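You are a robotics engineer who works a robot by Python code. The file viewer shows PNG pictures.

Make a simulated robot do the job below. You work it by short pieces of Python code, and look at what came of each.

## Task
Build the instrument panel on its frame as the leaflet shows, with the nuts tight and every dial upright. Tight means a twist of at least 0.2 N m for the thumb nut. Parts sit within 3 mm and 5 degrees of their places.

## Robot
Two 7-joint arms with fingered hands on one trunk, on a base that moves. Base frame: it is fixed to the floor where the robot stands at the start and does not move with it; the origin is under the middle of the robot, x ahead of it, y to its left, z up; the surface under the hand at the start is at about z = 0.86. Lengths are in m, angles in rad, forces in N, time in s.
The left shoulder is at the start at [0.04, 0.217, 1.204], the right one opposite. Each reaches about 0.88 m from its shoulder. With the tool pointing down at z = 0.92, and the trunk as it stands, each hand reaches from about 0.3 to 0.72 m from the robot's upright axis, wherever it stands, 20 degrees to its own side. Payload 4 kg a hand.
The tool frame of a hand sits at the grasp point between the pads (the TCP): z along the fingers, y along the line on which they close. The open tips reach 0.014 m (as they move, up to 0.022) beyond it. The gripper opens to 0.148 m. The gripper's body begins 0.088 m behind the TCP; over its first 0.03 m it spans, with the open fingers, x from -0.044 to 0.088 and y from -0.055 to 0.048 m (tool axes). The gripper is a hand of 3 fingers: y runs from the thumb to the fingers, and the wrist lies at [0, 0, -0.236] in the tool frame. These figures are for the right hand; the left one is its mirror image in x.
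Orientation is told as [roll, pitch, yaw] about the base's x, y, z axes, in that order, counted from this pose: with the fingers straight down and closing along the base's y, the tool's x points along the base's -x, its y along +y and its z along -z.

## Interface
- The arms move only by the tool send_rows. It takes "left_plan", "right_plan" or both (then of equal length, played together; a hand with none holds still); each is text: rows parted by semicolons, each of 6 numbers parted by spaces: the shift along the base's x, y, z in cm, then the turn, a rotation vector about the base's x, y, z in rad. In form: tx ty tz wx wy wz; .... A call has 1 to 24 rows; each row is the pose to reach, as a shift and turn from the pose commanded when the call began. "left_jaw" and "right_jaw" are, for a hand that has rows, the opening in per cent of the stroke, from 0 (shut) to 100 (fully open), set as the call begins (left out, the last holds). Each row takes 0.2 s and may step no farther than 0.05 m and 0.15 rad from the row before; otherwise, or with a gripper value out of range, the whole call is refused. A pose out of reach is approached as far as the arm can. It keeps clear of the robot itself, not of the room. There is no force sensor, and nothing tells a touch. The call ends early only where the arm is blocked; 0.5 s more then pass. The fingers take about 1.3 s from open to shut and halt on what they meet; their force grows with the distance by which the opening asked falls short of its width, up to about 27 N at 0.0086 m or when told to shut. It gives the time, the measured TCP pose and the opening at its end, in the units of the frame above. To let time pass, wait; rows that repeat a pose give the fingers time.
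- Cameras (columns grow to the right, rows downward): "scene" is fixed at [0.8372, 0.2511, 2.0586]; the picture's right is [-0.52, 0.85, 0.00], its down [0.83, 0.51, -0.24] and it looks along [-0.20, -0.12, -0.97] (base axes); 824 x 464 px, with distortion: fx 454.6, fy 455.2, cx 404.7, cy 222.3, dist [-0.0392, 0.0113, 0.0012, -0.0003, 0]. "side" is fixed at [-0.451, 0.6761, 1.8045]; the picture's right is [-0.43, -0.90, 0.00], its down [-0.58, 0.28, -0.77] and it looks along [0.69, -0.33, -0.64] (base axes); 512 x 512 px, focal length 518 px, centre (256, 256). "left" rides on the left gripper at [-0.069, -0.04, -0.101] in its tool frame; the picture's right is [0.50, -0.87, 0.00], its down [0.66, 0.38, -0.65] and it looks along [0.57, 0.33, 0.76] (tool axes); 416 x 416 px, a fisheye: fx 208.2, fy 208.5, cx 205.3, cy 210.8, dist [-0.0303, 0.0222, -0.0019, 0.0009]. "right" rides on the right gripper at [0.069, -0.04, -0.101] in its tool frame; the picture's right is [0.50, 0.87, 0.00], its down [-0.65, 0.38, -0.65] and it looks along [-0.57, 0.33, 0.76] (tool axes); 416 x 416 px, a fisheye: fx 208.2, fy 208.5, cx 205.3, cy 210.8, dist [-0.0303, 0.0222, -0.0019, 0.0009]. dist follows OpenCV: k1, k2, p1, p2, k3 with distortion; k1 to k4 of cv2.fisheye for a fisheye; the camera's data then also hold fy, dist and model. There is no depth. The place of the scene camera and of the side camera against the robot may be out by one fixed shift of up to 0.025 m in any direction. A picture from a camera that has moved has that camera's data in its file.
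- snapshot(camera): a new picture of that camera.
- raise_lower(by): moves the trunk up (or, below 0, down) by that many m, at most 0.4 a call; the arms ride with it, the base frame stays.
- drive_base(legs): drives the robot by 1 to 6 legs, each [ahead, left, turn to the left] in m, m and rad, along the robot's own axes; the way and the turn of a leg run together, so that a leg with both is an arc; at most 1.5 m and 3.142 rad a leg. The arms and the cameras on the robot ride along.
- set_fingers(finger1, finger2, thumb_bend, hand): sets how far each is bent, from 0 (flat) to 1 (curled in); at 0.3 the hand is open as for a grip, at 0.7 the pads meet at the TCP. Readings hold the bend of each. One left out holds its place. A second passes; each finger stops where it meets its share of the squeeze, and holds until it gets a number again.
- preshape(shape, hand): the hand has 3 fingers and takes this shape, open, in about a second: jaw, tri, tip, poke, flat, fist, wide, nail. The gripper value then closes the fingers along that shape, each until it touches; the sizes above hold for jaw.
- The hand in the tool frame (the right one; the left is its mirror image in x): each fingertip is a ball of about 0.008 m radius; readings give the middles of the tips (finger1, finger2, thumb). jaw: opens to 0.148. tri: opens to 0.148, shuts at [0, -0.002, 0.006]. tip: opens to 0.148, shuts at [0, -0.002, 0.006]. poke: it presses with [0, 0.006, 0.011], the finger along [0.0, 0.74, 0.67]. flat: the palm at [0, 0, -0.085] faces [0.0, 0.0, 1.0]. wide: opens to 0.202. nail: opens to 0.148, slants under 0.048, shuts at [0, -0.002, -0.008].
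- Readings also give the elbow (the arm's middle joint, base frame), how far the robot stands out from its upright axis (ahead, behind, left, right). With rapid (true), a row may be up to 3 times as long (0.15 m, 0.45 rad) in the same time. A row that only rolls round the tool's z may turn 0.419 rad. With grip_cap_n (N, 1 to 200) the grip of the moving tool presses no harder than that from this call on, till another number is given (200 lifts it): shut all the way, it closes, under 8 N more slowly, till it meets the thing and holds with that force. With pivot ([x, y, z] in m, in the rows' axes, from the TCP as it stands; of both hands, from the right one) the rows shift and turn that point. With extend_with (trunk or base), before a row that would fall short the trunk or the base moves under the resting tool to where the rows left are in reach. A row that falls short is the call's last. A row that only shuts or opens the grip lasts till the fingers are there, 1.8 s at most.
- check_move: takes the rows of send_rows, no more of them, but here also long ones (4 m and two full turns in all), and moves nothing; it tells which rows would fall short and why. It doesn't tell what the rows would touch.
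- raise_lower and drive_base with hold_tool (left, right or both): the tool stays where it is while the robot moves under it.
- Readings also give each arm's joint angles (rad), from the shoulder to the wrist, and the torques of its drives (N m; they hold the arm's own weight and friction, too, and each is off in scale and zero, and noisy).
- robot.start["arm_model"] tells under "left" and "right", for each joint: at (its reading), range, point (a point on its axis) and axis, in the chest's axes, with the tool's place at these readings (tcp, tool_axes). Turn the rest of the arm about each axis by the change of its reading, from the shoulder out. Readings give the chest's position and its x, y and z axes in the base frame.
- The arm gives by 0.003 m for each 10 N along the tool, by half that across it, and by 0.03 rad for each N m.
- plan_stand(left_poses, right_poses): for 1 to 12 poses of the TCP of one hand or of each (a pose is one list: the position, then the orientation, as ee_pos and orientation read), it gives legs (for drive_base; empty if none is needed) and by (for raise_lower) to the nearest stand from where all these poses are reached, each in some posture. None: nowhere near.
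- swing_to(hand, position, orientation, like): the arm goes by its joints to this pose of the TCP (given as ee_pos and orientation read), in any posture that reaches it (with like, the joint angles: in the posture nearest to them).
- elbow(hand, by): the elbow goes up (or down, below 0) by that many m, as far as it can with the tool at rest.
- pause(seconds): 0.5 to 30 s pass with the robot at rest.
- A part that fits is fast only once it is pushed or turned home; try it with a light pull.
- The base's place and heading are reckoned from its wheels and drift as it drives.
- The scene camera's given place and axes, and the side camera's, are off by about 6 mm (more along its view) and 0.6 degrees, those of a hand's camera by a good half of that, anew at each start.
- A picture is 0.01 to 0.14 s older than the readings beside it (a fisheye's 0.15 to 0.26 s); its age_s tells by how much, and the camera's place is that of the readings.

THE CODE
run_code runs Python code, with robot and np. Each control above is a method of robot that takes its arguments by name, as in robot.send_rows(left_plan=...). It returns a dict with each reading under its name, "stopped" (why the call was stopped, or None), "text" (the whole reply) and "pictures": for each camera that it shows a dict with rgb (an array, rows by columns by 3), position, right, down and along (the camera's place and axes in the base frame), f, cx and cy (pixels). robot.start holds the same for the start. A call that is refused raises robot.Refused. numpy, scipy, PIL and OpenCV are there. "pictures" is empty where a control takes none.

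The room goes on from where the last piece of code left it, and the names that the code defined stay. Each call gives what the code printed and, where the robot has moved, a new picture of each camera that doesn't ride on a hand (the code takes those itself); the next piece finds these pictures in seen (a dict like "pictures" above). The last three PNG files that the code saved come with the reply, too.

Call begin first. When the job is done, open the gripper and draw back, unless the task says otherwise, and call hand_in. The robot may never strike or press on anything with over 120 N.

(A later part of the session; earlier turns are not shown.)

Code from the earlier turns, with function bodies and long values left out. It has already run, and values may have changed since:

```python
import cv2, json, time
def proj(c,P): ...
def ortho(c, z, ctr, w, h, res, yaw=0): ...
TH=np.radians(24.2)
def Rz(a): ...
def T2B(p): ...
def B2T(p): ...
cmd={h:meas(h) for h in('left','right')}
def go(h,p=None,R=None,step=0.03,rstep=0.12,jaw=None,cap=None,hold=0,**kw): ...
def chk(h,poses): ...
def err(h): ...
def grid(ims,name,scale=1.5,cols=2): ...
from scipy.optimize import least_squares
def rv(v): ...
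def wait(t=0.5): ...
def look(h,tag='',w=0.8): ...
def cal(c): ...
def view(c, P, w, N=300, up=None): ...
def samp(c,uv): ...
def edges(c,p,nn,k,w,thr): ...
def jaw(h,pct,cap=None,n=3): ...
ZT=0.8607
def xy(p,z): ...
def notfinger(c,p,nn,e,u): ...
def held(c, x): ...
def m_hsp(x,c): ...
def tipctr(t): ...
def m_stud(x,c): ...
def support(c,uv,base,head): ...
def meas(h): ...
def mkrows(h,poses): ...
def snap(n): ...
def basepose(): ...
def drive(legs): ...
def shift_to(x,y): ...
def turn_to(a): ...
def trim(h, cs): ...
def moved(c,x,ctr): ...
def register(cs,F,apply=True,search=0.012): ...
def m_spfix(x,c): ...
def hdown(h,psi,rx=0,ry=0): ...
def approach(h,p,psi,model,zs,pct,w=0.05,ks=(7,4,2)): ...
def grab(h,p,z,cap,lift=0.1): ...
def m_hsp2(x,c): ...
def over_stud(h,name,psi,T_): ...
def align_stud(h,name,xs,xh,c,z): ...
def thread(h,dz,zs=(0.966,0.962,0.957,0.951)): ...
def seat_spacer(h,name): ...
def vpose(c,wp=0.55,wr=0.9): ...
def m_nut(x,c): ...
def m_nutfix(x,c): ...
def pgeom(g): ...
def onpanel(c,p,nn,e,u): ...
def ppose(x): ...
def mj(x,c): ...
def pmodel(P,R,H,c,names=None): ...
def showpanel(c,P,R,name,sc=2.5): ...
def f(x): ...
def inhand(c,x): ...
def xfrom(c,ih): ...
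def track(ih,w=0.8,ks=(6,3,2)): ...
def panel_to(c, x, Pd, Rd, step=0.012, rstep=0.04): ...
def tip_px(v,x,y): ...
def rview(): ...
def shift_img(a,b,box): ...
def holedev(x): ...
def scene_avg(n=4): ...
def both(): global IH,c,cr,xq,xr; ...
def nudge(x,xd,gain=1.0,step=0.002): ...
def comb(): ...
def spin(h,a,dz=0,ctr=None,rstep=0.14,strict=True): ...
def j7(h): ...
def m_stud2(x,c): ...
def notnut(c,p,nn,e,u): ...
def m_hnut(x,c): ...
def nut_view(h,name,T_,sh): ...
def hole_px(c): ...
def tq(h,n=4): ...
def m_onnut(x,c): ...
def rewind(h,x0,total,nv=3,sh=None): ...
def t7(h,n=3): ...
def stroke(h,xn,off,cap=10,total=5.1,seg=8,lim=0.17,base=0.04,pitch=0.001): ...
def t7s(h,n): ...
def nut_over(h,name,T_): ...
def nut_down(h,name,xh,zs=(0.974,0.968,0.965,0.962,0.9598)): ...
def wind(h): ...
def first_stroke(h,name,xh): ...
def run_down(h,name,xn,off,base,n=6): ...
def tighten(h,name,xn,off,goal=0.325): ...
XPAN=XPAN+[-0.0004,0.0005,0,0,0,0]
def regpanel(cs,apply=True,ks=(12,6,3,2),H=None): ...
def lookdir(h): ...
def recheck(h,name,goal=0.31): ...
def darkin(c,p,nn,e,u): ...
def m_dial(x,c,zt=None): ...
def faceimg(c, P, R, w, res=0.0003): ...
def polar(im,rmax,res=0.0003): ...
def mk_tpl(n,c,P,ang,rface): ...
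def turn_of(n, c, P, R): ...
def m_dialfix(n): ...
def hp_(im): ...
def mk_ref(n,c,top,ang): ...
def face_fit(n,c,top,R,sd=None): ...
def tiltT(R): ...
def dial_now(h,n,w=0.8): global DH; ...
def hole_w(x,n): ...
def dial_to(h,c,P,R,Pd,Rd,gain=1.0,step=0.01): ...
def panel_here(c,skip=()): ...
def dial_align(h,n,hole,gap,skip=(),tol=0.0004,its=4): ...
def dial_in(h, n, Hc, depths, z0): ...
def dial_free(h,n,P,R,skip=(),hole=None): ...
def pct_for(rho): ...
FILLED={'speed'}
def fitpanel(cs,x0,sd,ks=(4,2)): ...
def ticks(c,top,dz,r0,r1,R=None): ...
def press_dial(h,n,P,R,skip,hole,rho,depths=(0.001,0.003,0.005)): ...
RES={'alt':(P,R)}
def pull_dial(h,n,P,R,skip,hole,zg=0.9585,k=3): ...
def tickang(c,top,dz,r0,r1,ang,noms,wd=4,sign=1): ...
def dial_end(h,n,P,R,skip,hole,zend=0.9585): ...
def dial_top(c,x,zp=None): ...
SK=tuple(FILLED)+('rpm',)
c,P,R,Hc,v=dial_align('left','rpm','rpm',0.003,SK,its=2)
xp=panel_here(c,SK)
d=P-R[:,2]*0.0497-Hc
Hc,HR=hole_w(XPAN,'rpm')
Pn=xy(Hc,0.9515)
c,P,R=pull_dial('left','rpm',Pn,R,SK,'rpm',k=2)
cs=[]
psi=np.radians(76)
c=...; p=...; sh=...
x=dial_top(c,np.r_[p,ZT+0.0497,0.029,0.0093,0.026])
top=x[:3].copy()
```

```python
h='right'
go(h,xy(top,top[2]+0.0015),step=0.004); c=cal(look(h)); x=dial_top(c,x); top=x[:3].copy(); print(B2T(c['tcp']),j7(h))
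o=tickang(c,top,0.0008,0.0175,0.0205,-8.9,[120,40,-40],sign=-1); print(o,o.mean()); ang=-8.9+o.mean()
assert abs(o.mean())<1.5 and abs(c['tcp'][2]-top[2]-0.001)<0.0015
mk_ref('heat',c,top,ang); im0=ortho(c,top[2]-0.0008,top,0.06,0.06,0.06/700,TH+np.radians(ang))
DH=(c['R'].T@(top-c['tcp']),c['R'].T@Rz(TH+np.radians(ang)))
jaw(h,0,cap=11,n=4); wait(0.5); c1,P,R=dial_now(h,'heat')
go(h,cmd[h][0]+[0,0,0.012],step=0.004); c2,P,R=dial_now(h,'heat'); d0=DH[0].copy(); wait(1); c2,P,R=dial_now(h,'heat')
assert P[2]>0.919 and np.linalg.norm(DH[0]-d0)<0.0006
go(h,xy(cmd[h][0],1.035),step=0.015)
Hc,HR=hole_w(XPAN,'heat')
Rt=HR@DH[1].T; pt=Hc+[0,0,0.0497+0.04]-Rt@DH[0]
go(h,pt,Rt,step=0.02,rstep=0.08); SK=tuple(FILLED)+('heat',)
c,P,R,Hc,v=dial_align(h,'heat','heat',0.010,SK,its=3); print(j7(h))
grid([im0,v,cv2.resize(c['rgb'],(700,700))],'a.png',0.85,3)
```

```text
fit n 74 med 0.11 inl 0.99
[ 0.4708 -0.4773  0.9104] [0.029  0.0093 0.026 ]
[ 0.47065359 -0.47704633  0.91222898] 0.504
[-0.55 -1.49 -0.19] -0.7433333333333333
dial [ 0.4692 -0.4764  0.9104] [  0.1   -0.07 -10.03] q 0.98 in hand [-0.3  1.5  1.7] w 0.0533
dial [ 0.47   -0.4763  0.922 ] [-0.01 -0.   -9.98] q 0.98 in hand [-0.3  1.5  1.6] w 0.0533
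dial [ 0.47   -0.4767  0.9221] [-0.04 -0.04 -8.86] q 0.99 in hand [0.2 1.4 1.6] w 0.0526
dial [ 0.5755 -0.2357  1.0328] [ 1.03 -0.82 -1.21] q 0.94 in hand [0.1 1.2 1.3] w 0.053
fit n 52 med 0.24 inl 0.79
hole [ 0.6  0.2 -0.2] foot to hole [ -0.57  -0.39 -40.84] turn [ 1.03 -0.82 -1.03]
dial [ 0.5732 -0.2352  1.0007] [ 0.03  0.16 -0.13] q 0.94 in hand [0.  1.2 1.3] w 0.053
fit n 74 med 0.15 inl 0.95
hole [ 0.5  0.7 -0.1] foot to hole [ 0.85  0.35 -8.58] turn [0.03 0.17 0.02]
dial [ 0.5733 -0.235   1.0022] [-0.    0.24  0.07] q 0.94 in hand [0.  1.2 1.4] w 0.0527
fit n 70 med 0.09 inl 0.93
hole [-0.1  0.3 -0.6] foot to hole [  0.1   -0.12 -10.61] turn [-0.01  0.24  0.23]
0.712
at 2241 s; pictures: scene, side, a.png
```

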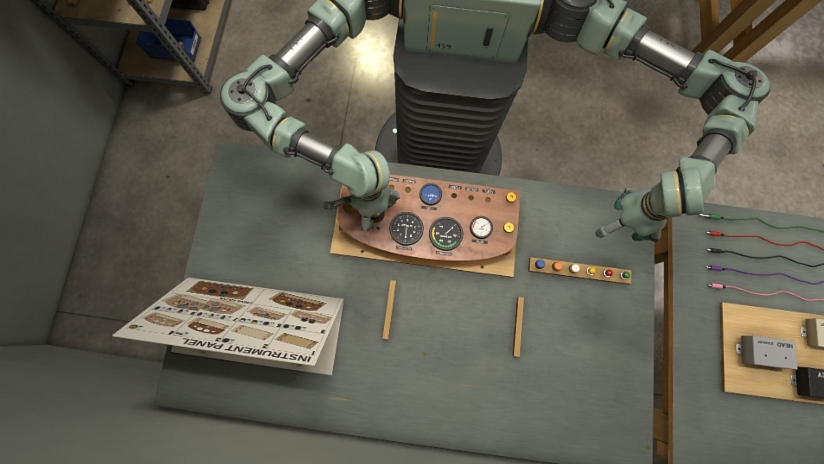

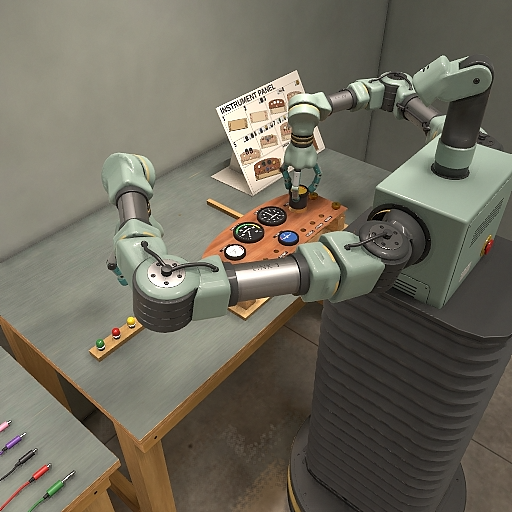

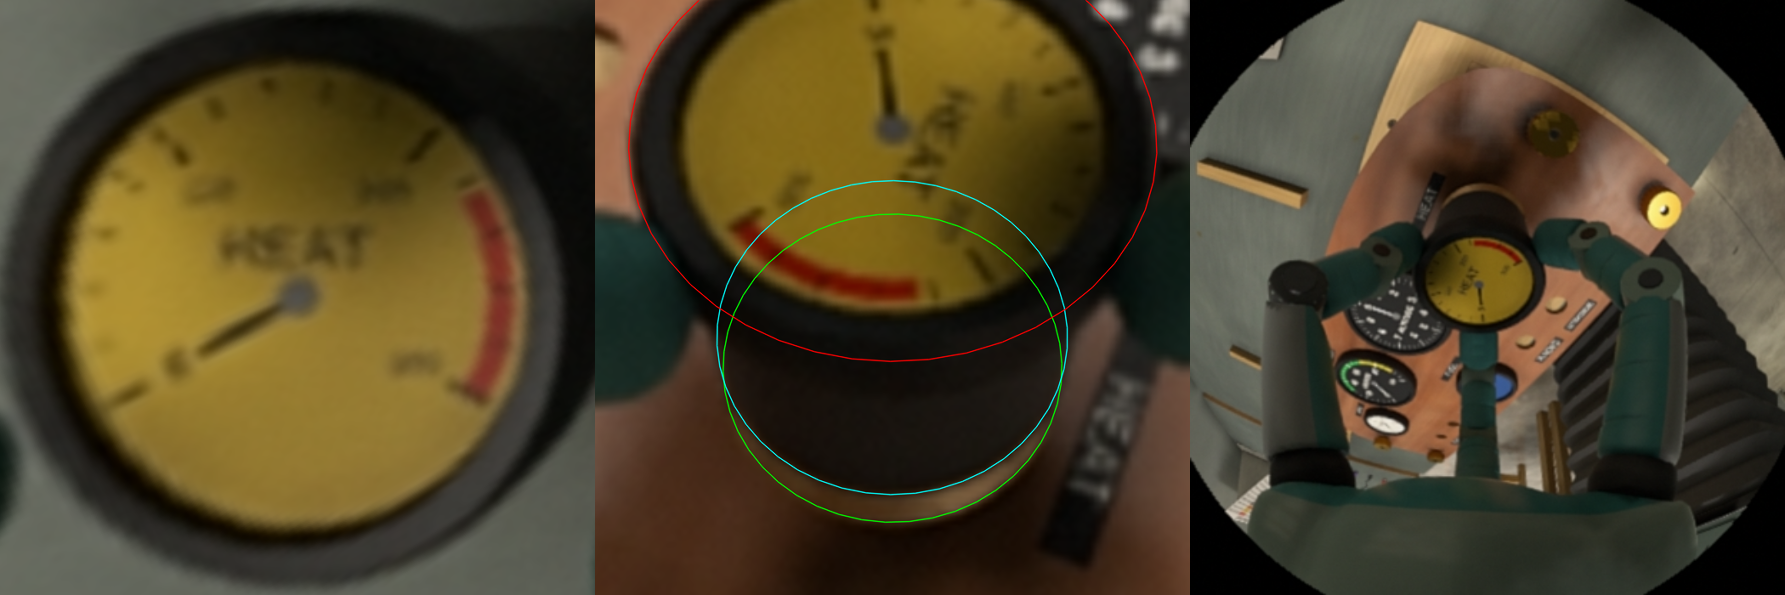

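```python
c,P,R,Hc,v=dial_align(h,'heat','heat',0.003,SK,its=2)
c,P,R=dial_now(h,'heat'); xp=panel_here(c,SK); Hc,HR=hole_w(xp,'heat'); d=P-R[:,2]*0.0497-Hc; print(B2T(d)*1e3)
c,P,R,ok=dial_in(h,'heat',Hc,[0.001,0.004,0.008,0.018,0.027],d[2])
grid([v,cv2.resize(c['rgb'],(700,700))],'a.png',1)
```

```text
dial [ 0.5732 -0.235   1.0022] [0.   0.23 0.06] q 0.94 in hand [0.  1.2 1.4] w 0.0527
fit n 70 med 0.1 inl 0.9
hole [ 0.1  0.1 -0.1] foot to hole [  0.37  -0.37 -10.1 ] turn [0.   0.23 0.21]
dial [ 0.5735 -0.2355  0.9947] [-0.24 -0.21  0.03] q 0.94 in hand [-0.   1.2  1.4] w 0.0527
fit n 73 med 0.14 inl 0.84
hole [-0.3 -0.3 -0. ] foot to hole [-0.51 -0.59 -2.58] turn [-0.24 -0.21  0.19]
dial [ 0.5738 -0.236   0.9957] [ 0.19 -0.15 -0.03] q 0.94 in hand [-0.   1.2  1.4] w 0.0527
fit n 75 med 0.11 inl 0.87
[-0.08248172 -0.59805361  4.28197012]
dial [ 0.5727 -0.2355  0.9902] [ 0.26 -0.17  0.  ] q 0.94 in hand [-0.   1.2  1.4] w 0.0527
  depth 0.001 slip 0.03 rot 0.04 dtorque [-0.3, -0.2, 0.1, 0.2, -0.0, 0.0, 0.1]
dial [ 0.5729 -0.235   0.9866] [-0.15  0.83 -0.59] q 0.94 in hand [-0.8  2.1  1.6] w 0.0502
  depth 0.004 slip 1.18 rot 1.25 dtorque [0.2, 0.6, -0.1, 0.2, -0.4, -0.0, 0.0]
dial [ 0.5731 -0.2348  0.9835] [-0.01  0.64 -0.42] q 0.94 in hand [-0.6  1.9  1.4] w 0.0499
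  depth 0.008 slip 0.94 rot 1.02 dtorque [-0.1, 0.4, -0.2, -0.3, -0.4, -0.0, 0.0]
dial [ 0.5729 -0.2352  0.9736] [-0.19  0.82 -0.61] q 0.94 in hand [-0.6  2.2  1.4] w 0.0499
  depth 0.018 slip 1.16 rot 1.28 dtorque [-0.0, 0.6, -0.2, 0.1, -0.4, -0.0, 0.0]
dial [ 0.5729 -0.2355  0.9643] [-0.34  0.9  -0.54] q 0.95 in hand [-0.6  2.1  1.4] w 0.0499
  depth 0.027 slip 1.12 rot 1.39 dtorque [-0.1, 0.6, 0.0, 0.4, -0.3, 0.0, 0.0]
at 2259 s; pictures: scene, side, a.png
```

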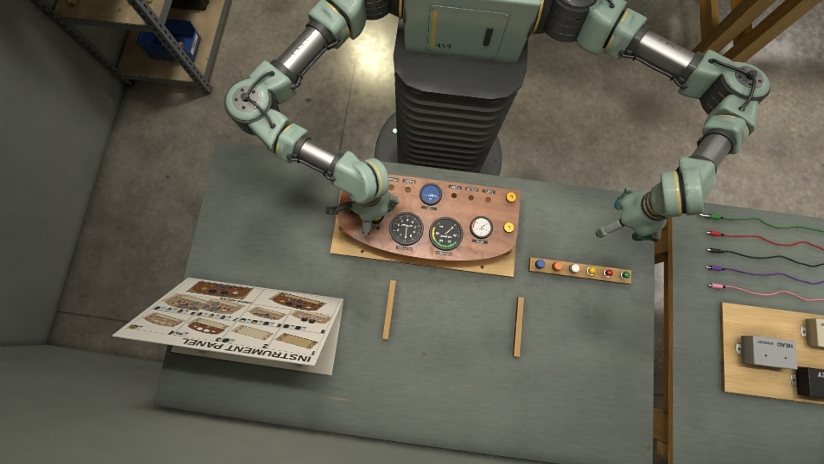

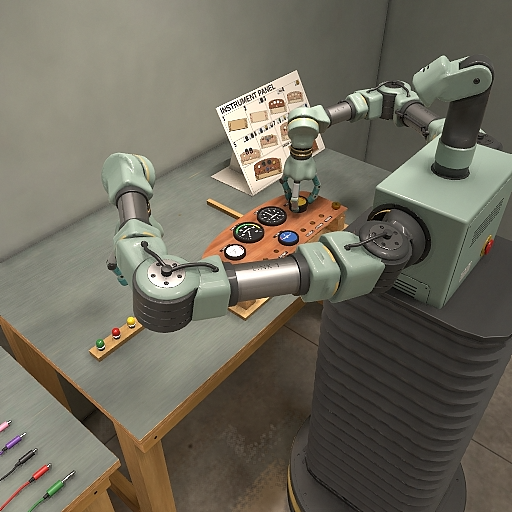

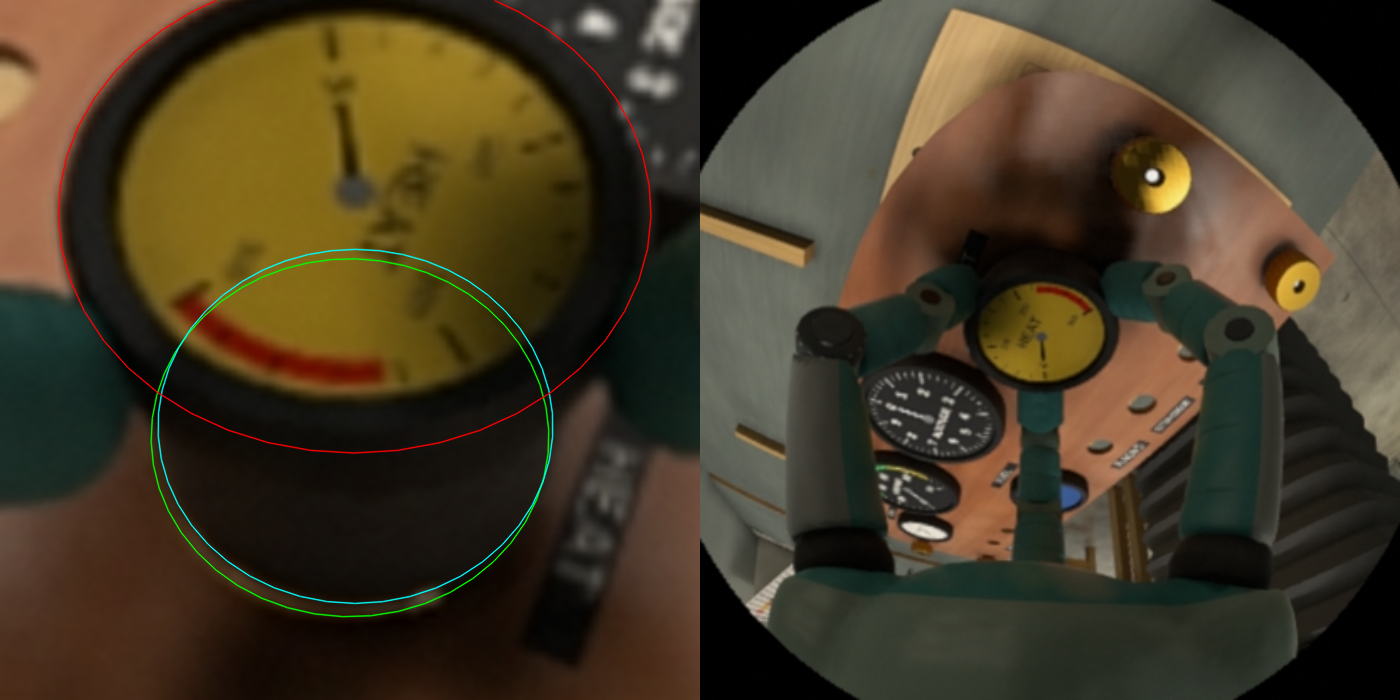

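```python
c,P,R=dial_end(h,'heat',P,R,SK,'heat',zend=0.959); print(B2T(P))
assert abs(tiltT(R)[2])<2 and P[2]<0.954
Hc,HR=hole_w(XPAN,'heat'); Pn=xy(Hc,0.9515)
c,P,R=press_dial(h,'heat',Pn,R,SK,'heat',0.0255)
c,P,R=pull_dial(h,'heat',Pn,R,SK,'heat',k=2)
FILLED.add('heat'); RES['heat']=(P,R)
grid([view(c,P,0.1,700),cv2.resize(c['rgb'],(700,700))],'a.png',1)
```

```text
fit n 89 med 0.17 inl 0.89
dial to hole [-0.21  0.67 22.26] [-0.3   0.85 -0.29] q 0.94
fit n 89 med 0.17 inl 0.89
dial [ 0.573  -0.2352  0.9579] [ 0.19 -0.17 -0.34] q 0.94 in hand [-0.3  1.8  1.2] w 0.0511
fit n 89 med 0.13 inl 0.97
dial to hole [-0.4   0.04 13.83] [-0.09 -0.54 -0.44] q 0.94
5 0.0483
fit n 89 med 0.11 inl 0.99
dial to hole [-0.45 -0.13 13.99] [ 0.01 -0.38 -0.18] q 0.94
3 0.0489
fit n 89 med 0.11 inl 0.98
dial to hole [-0.29 -0.17 13.69] [ 0.59 -0.49 -0.49] q 0.94
2 0.0482
fit n 89 med 0.13 inl 0.99
dial to hole [-0.55 -0.09  8.44] [ 0.16 -0.14 -0.67] q 0.94
1 0.0481
fit n 95 med 0.11 inl 0.83
dial to hole [-0.26 -0.09  8.45] [ 0.27 -0.16 -0.63] q 0.94
fit n 95 med 0.12 inl 0.83
dial to hole [-0.33 -0.07  8.44] [ 0.22 -0.17 -0.64] q 0.93
[ 0.57324536 -0.23546444  0.95053826]
0.001 [0.9 1.1 1. ] [-1.6  0.3 -0.8 -0.5 -0.   0.   0.1]
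0.003 [0.8 1.1 3.1] [-2.6 -0.2 -2.  -1.2 -0.2 -0.2  0. ]
0.005 [1.4 0.8 3.7] [-4.6  0.2 -2.9 -0.9 -0.3 -0.3  0. ]
fit n 92 med 0.15 inl 0.88
dial to hole [-0.69  0.56  8.49] [ 0.37 -0.08 -0.73] q 0.94
fit n 74 med 0.09 inl 0.96
dial to hole [-0.34  0.47  8.93] [ 0.29 -0.14 -0.59] q 0.95
fit n 91 med 0.13 inl 0.97
dial to hole [-0.52  0.72  8.7 ] [ 0.34 -0.05 -0.63] q 0.94
[ 0.5742 -0.2355  0.9591] 0.0523 [ 1.8 -0.8  1.6 -0.4 -0.2 -0.4  0. ]
fit n 91 med 0.09 inl 0.97
dial to hole [-0.25  0.53  8.94] [ 0.28 -0.02 -0.57] q 0.94
[ 0.5746 -0.2359  0.9601] 0.0521 [ 3.2 -0.9  2.2 -0.3 -0.3 -0.4  0. ]
fit n 84 med 0.14 inl 0.89
dial to hole [-0.49  0.02  8.8 ] [ 0.66  0.14 -0.67] q 0.93
at 2304 s; pictures: scene, side, a.png
```

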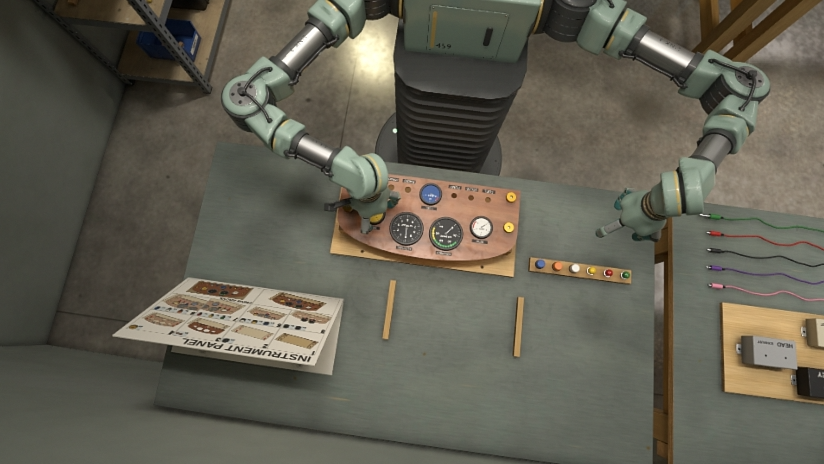

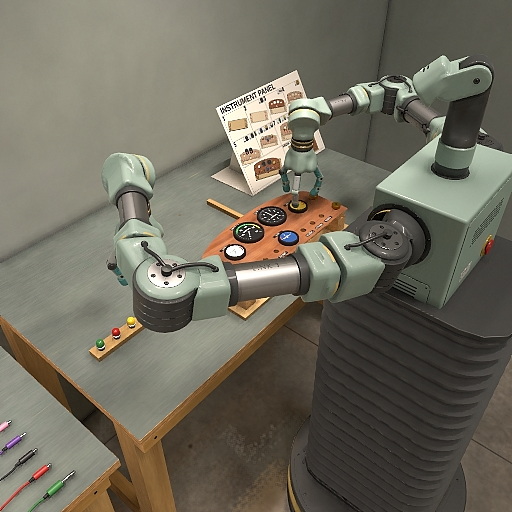

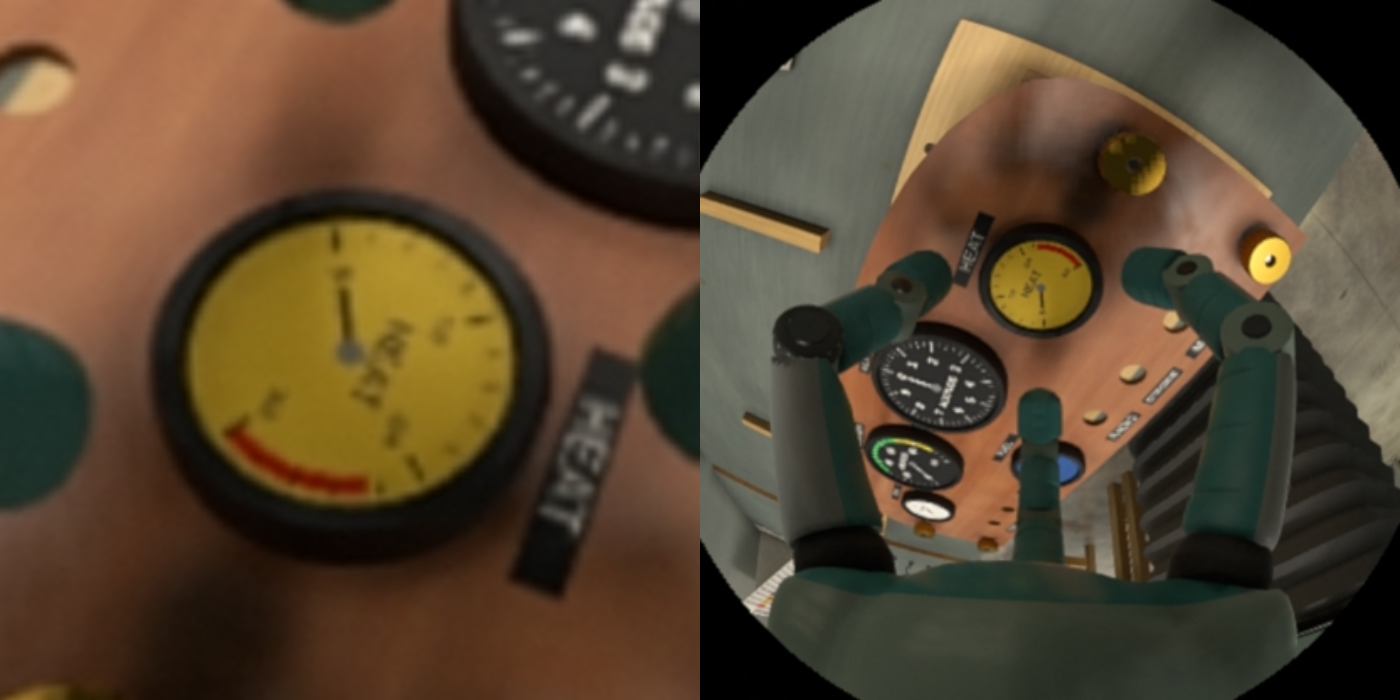

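```python
go('right',xy(cmd['right'][0],1.09)); go('right',T2B([0.50,-0.45,1.12]),hdown('right',0.3))
import os,glob
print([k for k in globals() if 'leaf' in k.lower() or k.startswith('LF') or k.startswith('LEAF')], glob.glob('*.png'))
LC=[]
for p,psi in [((0.636,0.39,0.95),0.52),((0.636,0.255,0.95),0.52),((0.66,0.32,0.96),0.52),((0.636,0.36,0.95),-1.0),((0.636,0.23,0.95),-1.0)]:
    go('left',T2B([p[0],p[1],1.0]),hdown('left',psi),jaw=100); go('left',T2B(p)); LC.append(cal(look('left'))); print(j7('left'),err('left')[0]); go('left',T2B([p[0],p[1],1.0]))
grid(LC[:4],'a.png',2,2)
```

```text
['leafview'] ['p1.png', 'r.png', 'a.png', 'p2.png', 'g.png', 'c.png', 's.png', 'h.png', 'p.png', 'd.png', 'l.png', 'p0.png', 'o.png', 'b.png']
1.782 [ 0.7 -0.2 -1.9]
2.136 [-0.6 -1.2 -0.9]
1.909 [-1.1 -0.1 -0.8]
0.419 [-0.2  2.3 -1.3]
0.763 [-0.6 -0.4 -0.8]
at 2332 s; pictures: scene, side, a.png
```

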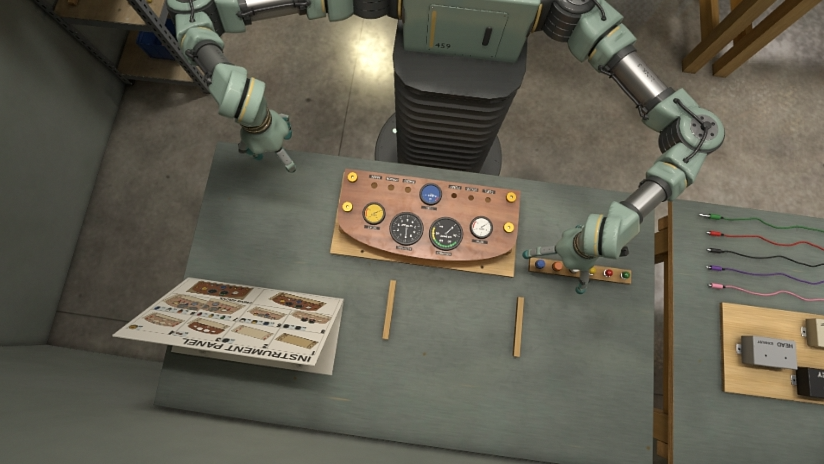

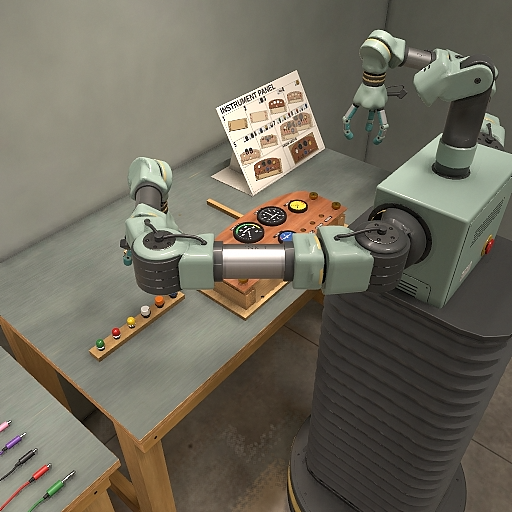

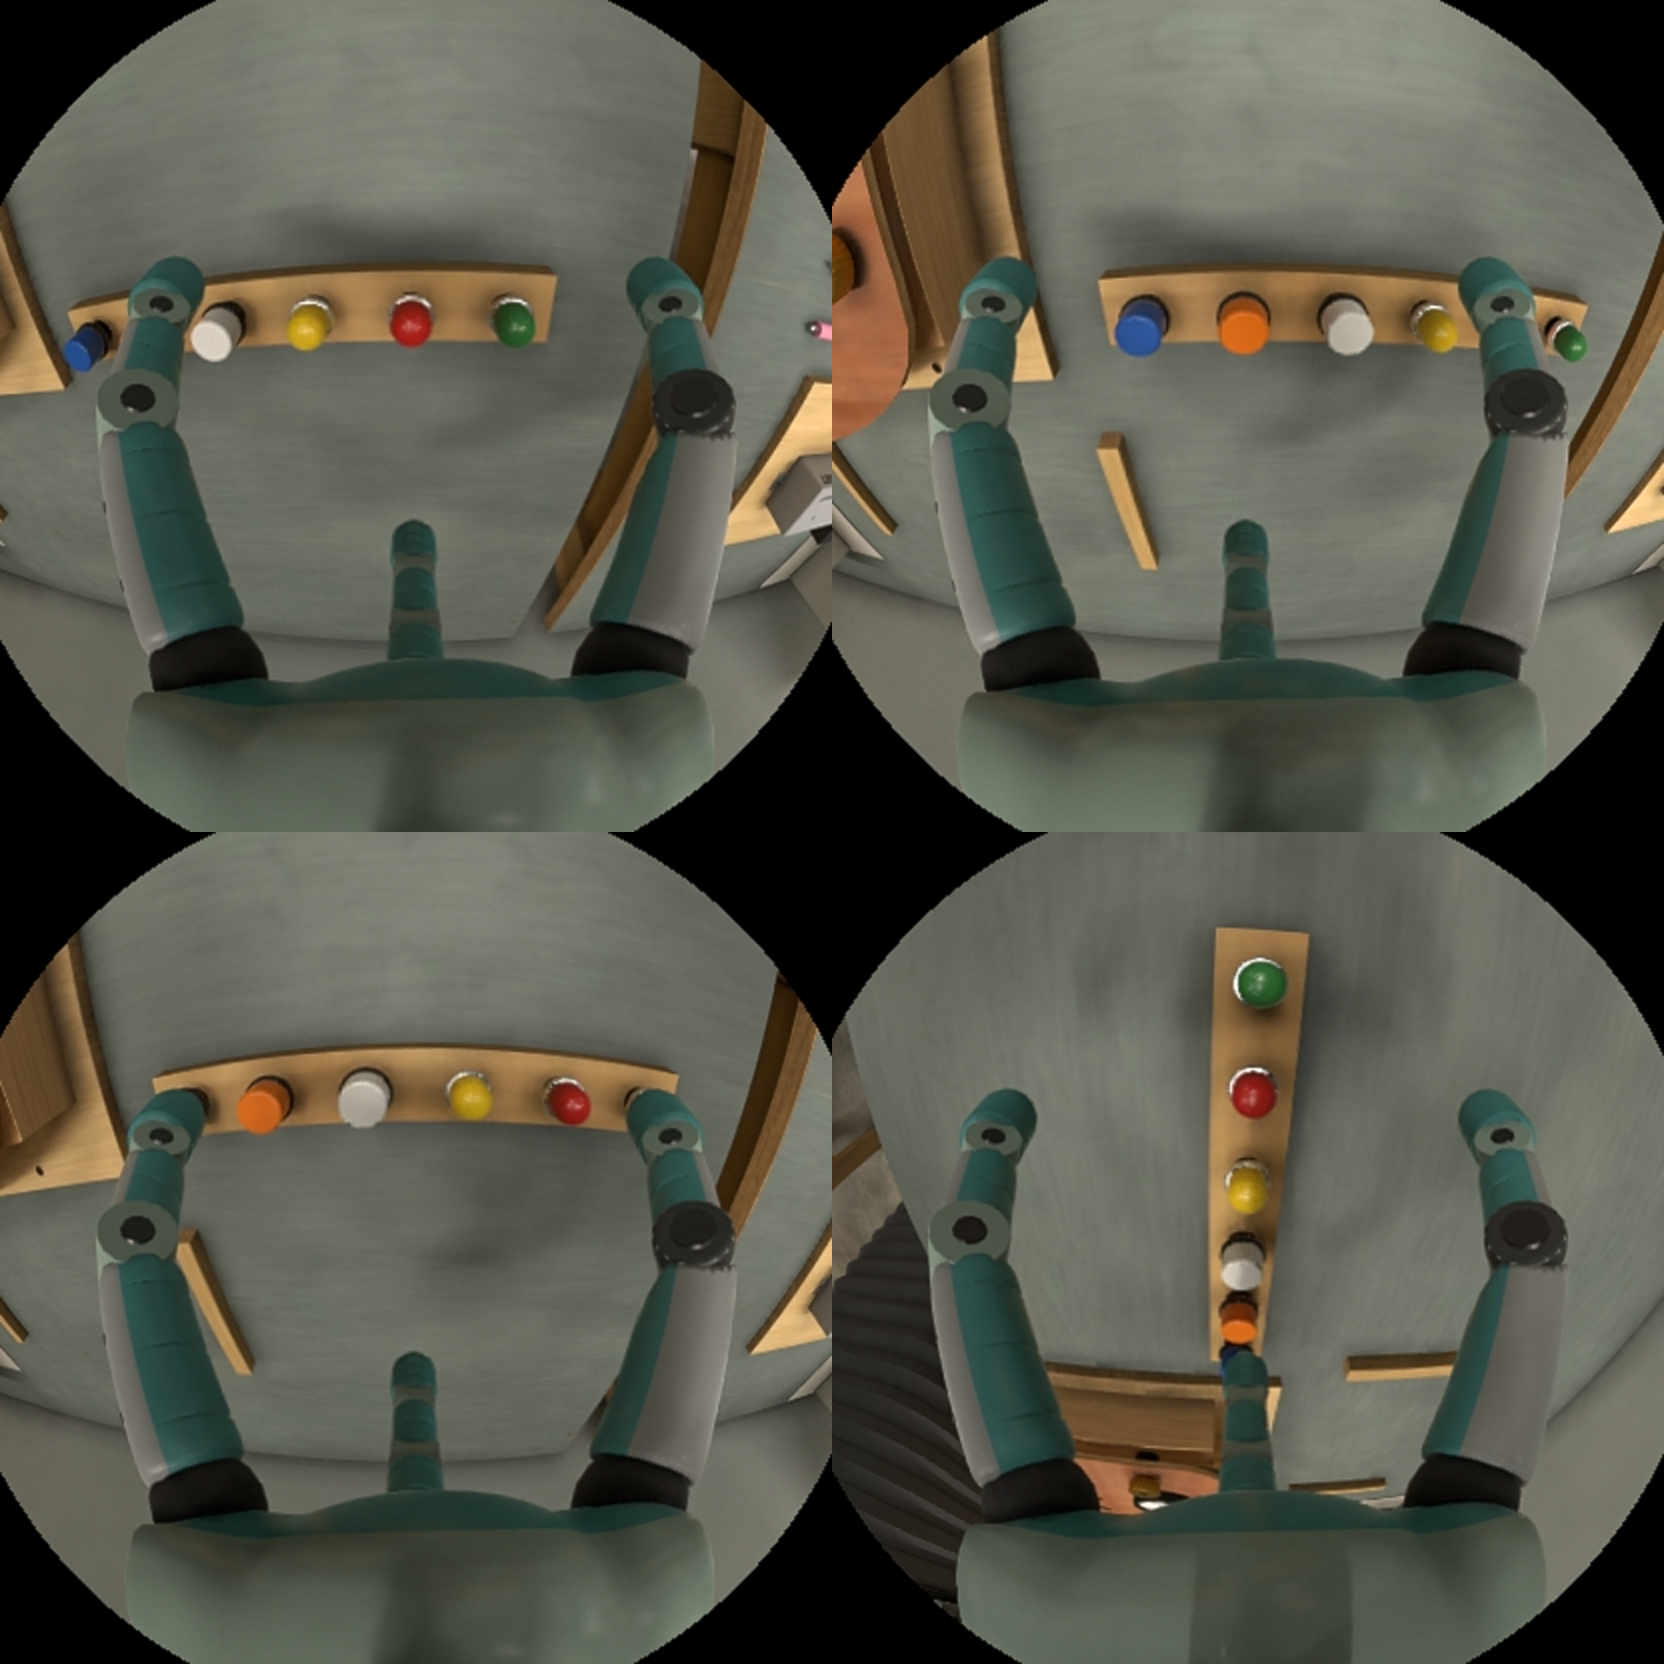

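```python
go('left',T2B([0.60,0.345,1.0]),hdown('left',0.52))
Rt=hdown('left',0.52,0,-0.5); print(B2T(Rt[:,2]))
print(chk('left',[(T2B([0.60,0.345,0.98]),Rt),(T2B([0.60,0.345,0.925]),Rt)]))
```

```text
[ 4.79425539e-01 -8.29560969e-18 -8.77582562e-01]
every row is in reach
left fingertips at the last pose, as now bent (base frame): [[0.4, 0.485, 0.899], [0.471, 0.593, 0.958], [0.343, 0.616, 0.9]]
at 2335 s; pictures: scene, side
```

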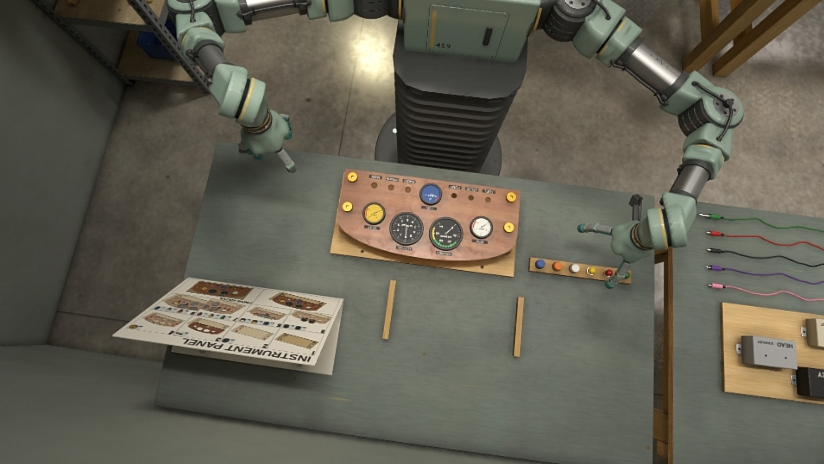

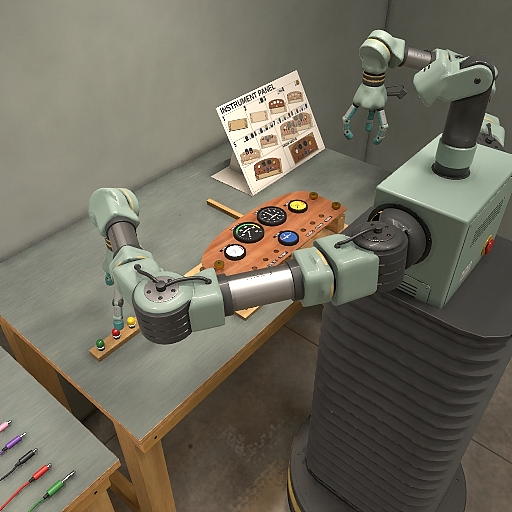

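```python
LCS=LC
go('left',T2B([0.60,0.325,0.98]),Rt); go('left',T2B([0.60,0.325,0.925]),step=0.015); cS=cal(look('left')); go('left',T2B([0.60,0.345,1.0]),hdown('left',0.52))
Rr_=hdown('right',-0.52,0,-0.5)
print(chk('right',[(T2B([0.62,-0.48,1.05]),Rr_),(T2B([0.69,-0.50,0.96]),Rr_)]))
go('right',T2B([0.60,-0.48,1.05]),Rr_,jaw=100); go('right',T2B([0.69,-0.52,0.95]),step=0.02); cL=cal(look('right')); go('right',T2B([0.50,-0.45,1.12]),hdown('right',0.3))
grid([view(cS,T2B([0.636,0.30,0.885]),0.06,600),view(cS,T2B([0.636,0.346,0.885]),0.06,600),cv2.resize(cS['rgb'],(600,600))],'a.png',1,3)
grid([view(cL,T2B([0.83,-0.52,0.95]),0.42,1300)],'b.png',1,1)
```

```text
every row is in reach
right fingertips at the last pose, as now bent (base frame): [[0.798, -0.146, 0.944], [0.864, -0.156, 0.975], [0.828, -0.213, 0.944]]
at 2348 s; pictures: scene, side, a.png, b.png
```

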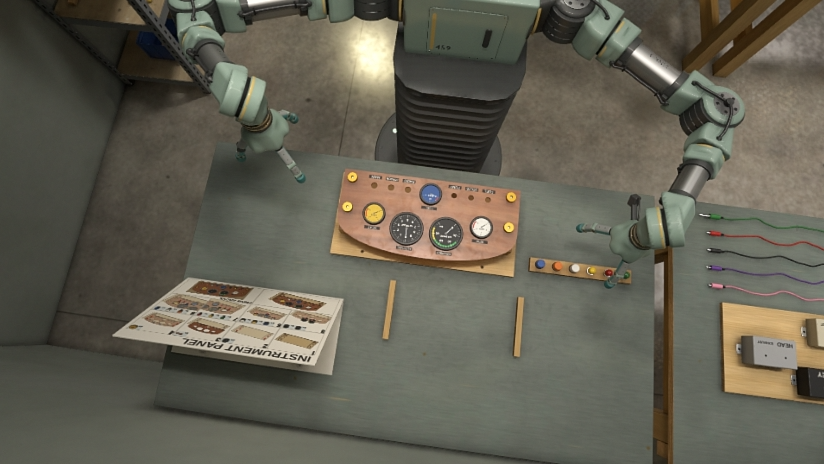

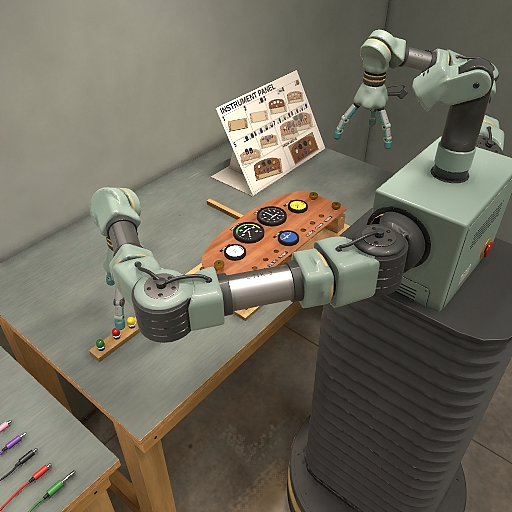

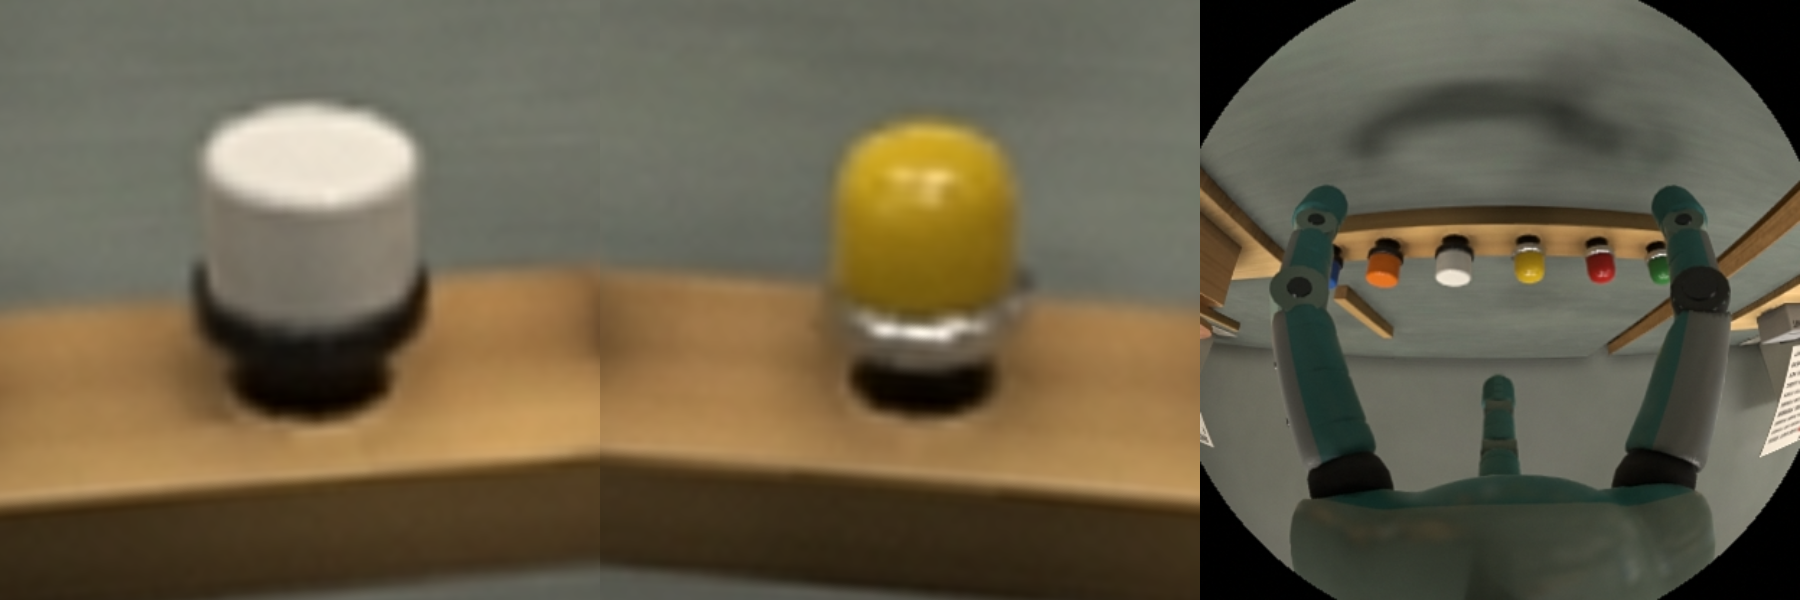

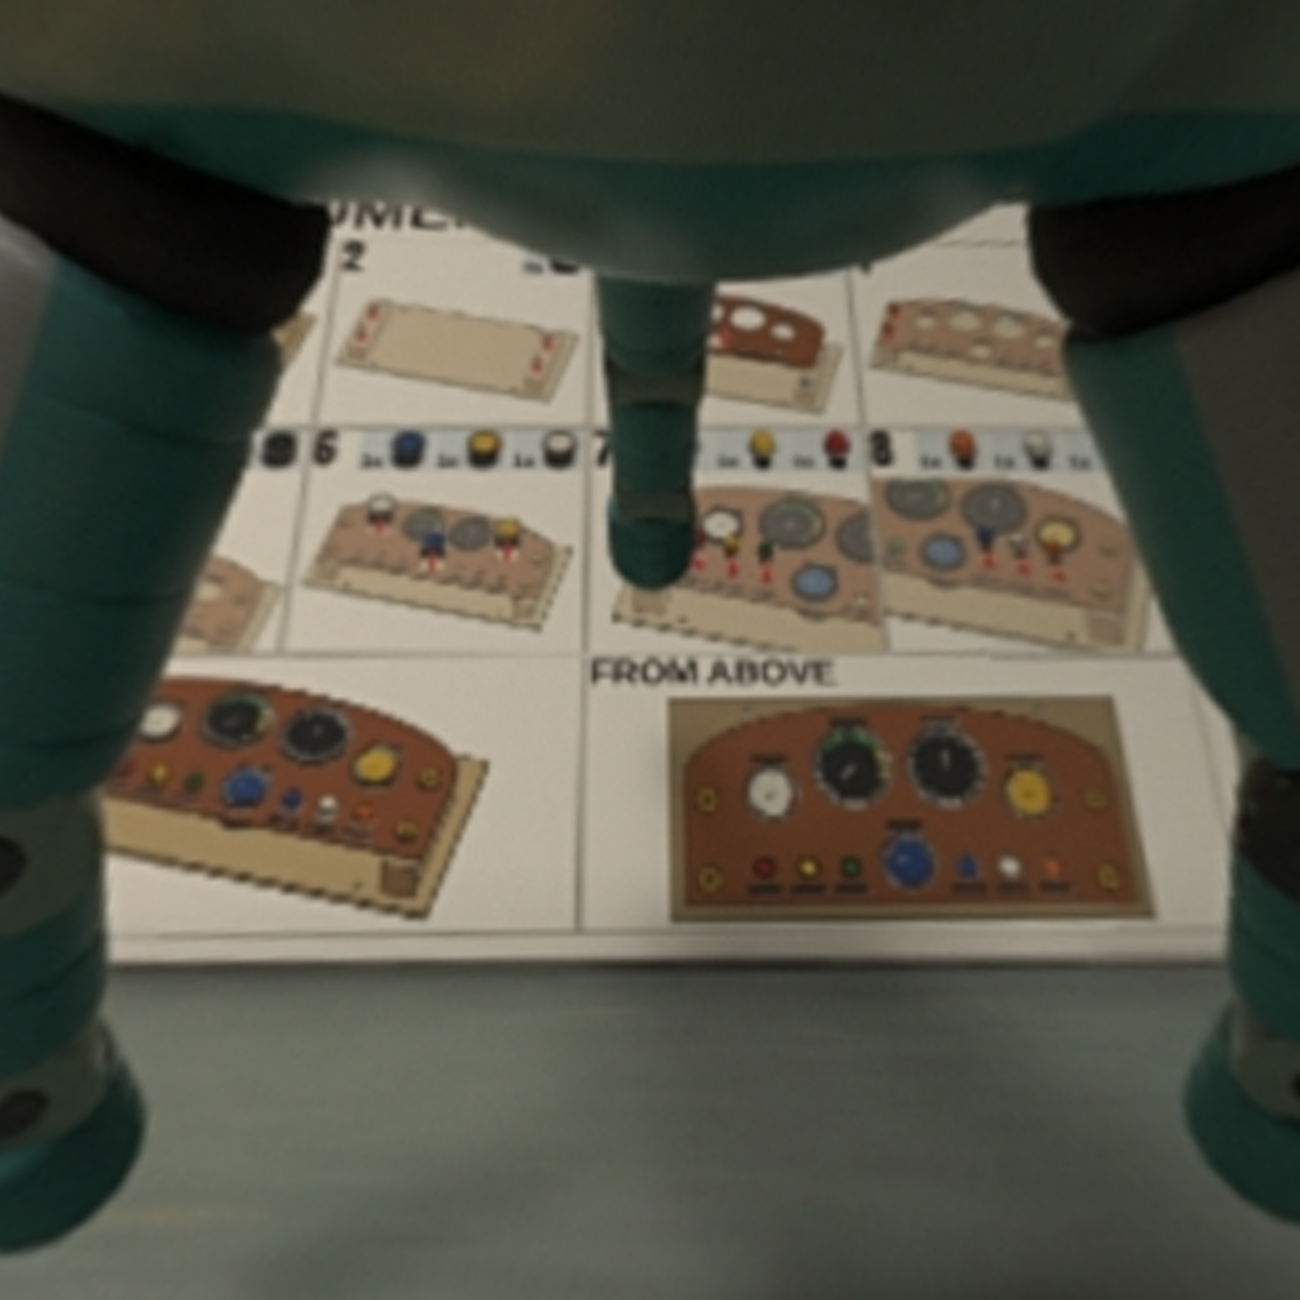

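```python
def prof(kind,g):
    # body outline (radius, depth under the top)
    if kind=='k': return np.array([[g[0],0],[g[0],g[1]/3],[g[0],2*g[1]/3],[g[0],g[1]]])
    t=np.linspace(0.02,np.pi/2,9); return np.vstack([np.stack([g[0]*np.sin(t),g[2]*(1-np.cos(t))],1),[[g[0],(g[2]+g[1])/2],[g[0],g[1]]]])
AA=np.linspace(0,2*np.pi,72,endpoint=False)
def cloud(pr,P,R):
    q=np.stack([np.outer(pr[:,0],np.cos(AA)),np.outer(pr[:,0],np.sin(AA)),-np.outer(pr[:,1],np.ones(len(AA)))],-1).reshape(-1,3); return P+q@R.T
def hullpts(c,pts,n=56):
    uv=proj(c,pts); hu=cv2.convexHull(uv.astype(np.float32),returnPoints=False)[:,0]; q=uv[hu]; q2=np.roll(q,-1,0); L=np.linalg.norm(q2-q,axis=1); S=np.r_[0,np.cumsum(L)]
    s=(np.arange(n)+.5)/n*S[-1]; i=np.searchsorted(S,s)-1; f=(s-S[i])/L[i]; p=q[i]+(q2-q)[i]*f[:,None]; t=(q2-q)[i]/L[i,None]; nn=np.stack([t[:,1],-t[:,0]],1); nn*=np.sign(((p-uv.mean(0))*nn).sum(1))[:,None]
    return p,nn,hu[i],hu[(i+1)%len(hu)],f
def iscol(n,a):
    r,g,b=a[...,0],a[...,1],a[...,2]
    return {'lr':(r>2.2*g)&(r>35),'ly':(b<0.42*g)&(g>0.62*r)&(r>50),'lg':(g>1.45*r)&(g>1.35*b),'kb':(b>1.5*r)&(b>1.25*g),'ko':(r>1.7*g)&(b<0.55*g)&(r>60),'kw':(r>70)&(b>0.72*r)&(r>=g-1)}[n]
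def silfit(n,cs,x0,model,ks=(4,2,2),prior=None,show=None,verbose=True):
    x=np.array(x0,float)
    for k in ks:
        D=[]
        for c in cs:
            p,nn,i0,i1,f=hullpts(c,model(x,c)); e,ok=edges(c,p,nn,k,None,4)
            ins=samp(c,(e-nn*1.6)[:,None])[:,0]; out=samp(c,(e+nn*1.6)[:,None])[:,0]
            ok&=iscol(n,ins)&(~iscol(n,out)|(n=='kw'))&(np.hypot(p[:,0]-c['cx'],p[:,1]-c['cy'])<215)
            ok&=~((out[:,1]>out[:,0]*1.25+2)&(out[:,2]>out[:,0]*1.12+2)&(out[:,2]<out[:,1]*1.15))
            if ok.sum()>5: D.append((c,e[ok],nn[ok],i0[ok],i1[ok],f[ok]))
        def F(x):
            r=[]
            for c,e,nn,i0,i1,f in D:
                q=model(x,c); r.append(((proj(c,q[i0]*(1-f[:,None])+q[i1]*f[:,None])-e)*nn).sum(1))
            if prior is not None: r.append(np.atleast_1d(prior(x)))
            return np.concatenate(r)
        s=least_squares(F,x,loss='cauchy',f_scale=0.5 if k<4 else 1.0,x_scale=0.001); x=s.x
    if verbose: print(n,'n',len(s.fun),'med',np.median(np.abs(s.fun)).round(2))
    if show is not None:
        for c in cs:
            q=model(x,c); v=view(c,q.mean(0),0.05); uv=proj(v,q).astype(np.float32); im=np.ascontiguousarray(v['rgb']); cv2.polylines(im,[np.round(cv2.convexHull(uv)*16).astype(np.int32)],True,(255,0,255),1,cv2.LINE_AA,4); v['rgb']=im; show.append(v)
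    return x
I3=np.eye(3); LK={}; sh=[]
for n,y in [('kb',0.209),('ko',0.255),('kw',0.301),('ly',0.346),('lr',0.391),('lg',0.436)]:
    g0=np.array([0.0107,0.0145,0.009] if n[0]=='k' else [0.009,0.018,0.008]); x0=np.r_[T2B([0.636,y,0.900]),g0]
    cs=[c for c in LCS+[cS] if np.linalg.norm(c['position']-x0[:3])<0.22]
    s_=[]; x=silfit(n,cs,x0,lambda x,c:cloud(prof(n[0],x[3:]),x[:3],I3),ks=(6,4,2,2),prior=lambda x:(x[3:]-g0)/0.003,show=s_)
    LK[n]=x; print(B2T(x[:3]).round(4),(x[3:]*1e3).round(1)); sh+= (s_+[np.zeros((300,300,3),np.uint8)]*6)[:6]
grid(sh,'a.png',0.9,6)
```

```text
kb n 81 med 0.29
[0.638  0.2086 0.9001] [10.3 13.8  9. ]
ko n 202 med 0.34
[0.6375 0.2537 0.9003] [10.3 14.1  9. ]
kw n 316 med 0.33
[0.6376 0.2986 0.9007] [10.1 14.4  9. ]
ly n 325 med 0.36
[0.6379 0.3435 0.9029] [ 8.5 16.6  7.3]
lr n 214 med 0.22
[0.6376 0.3885 0.9021] [ 8.6 15.2  5.9]
lg n 138 med 0.39
[0.638  0.4331 0.9022] [ 8.4 15.5  5.8]
at 2348 s; pictures: a.png
```

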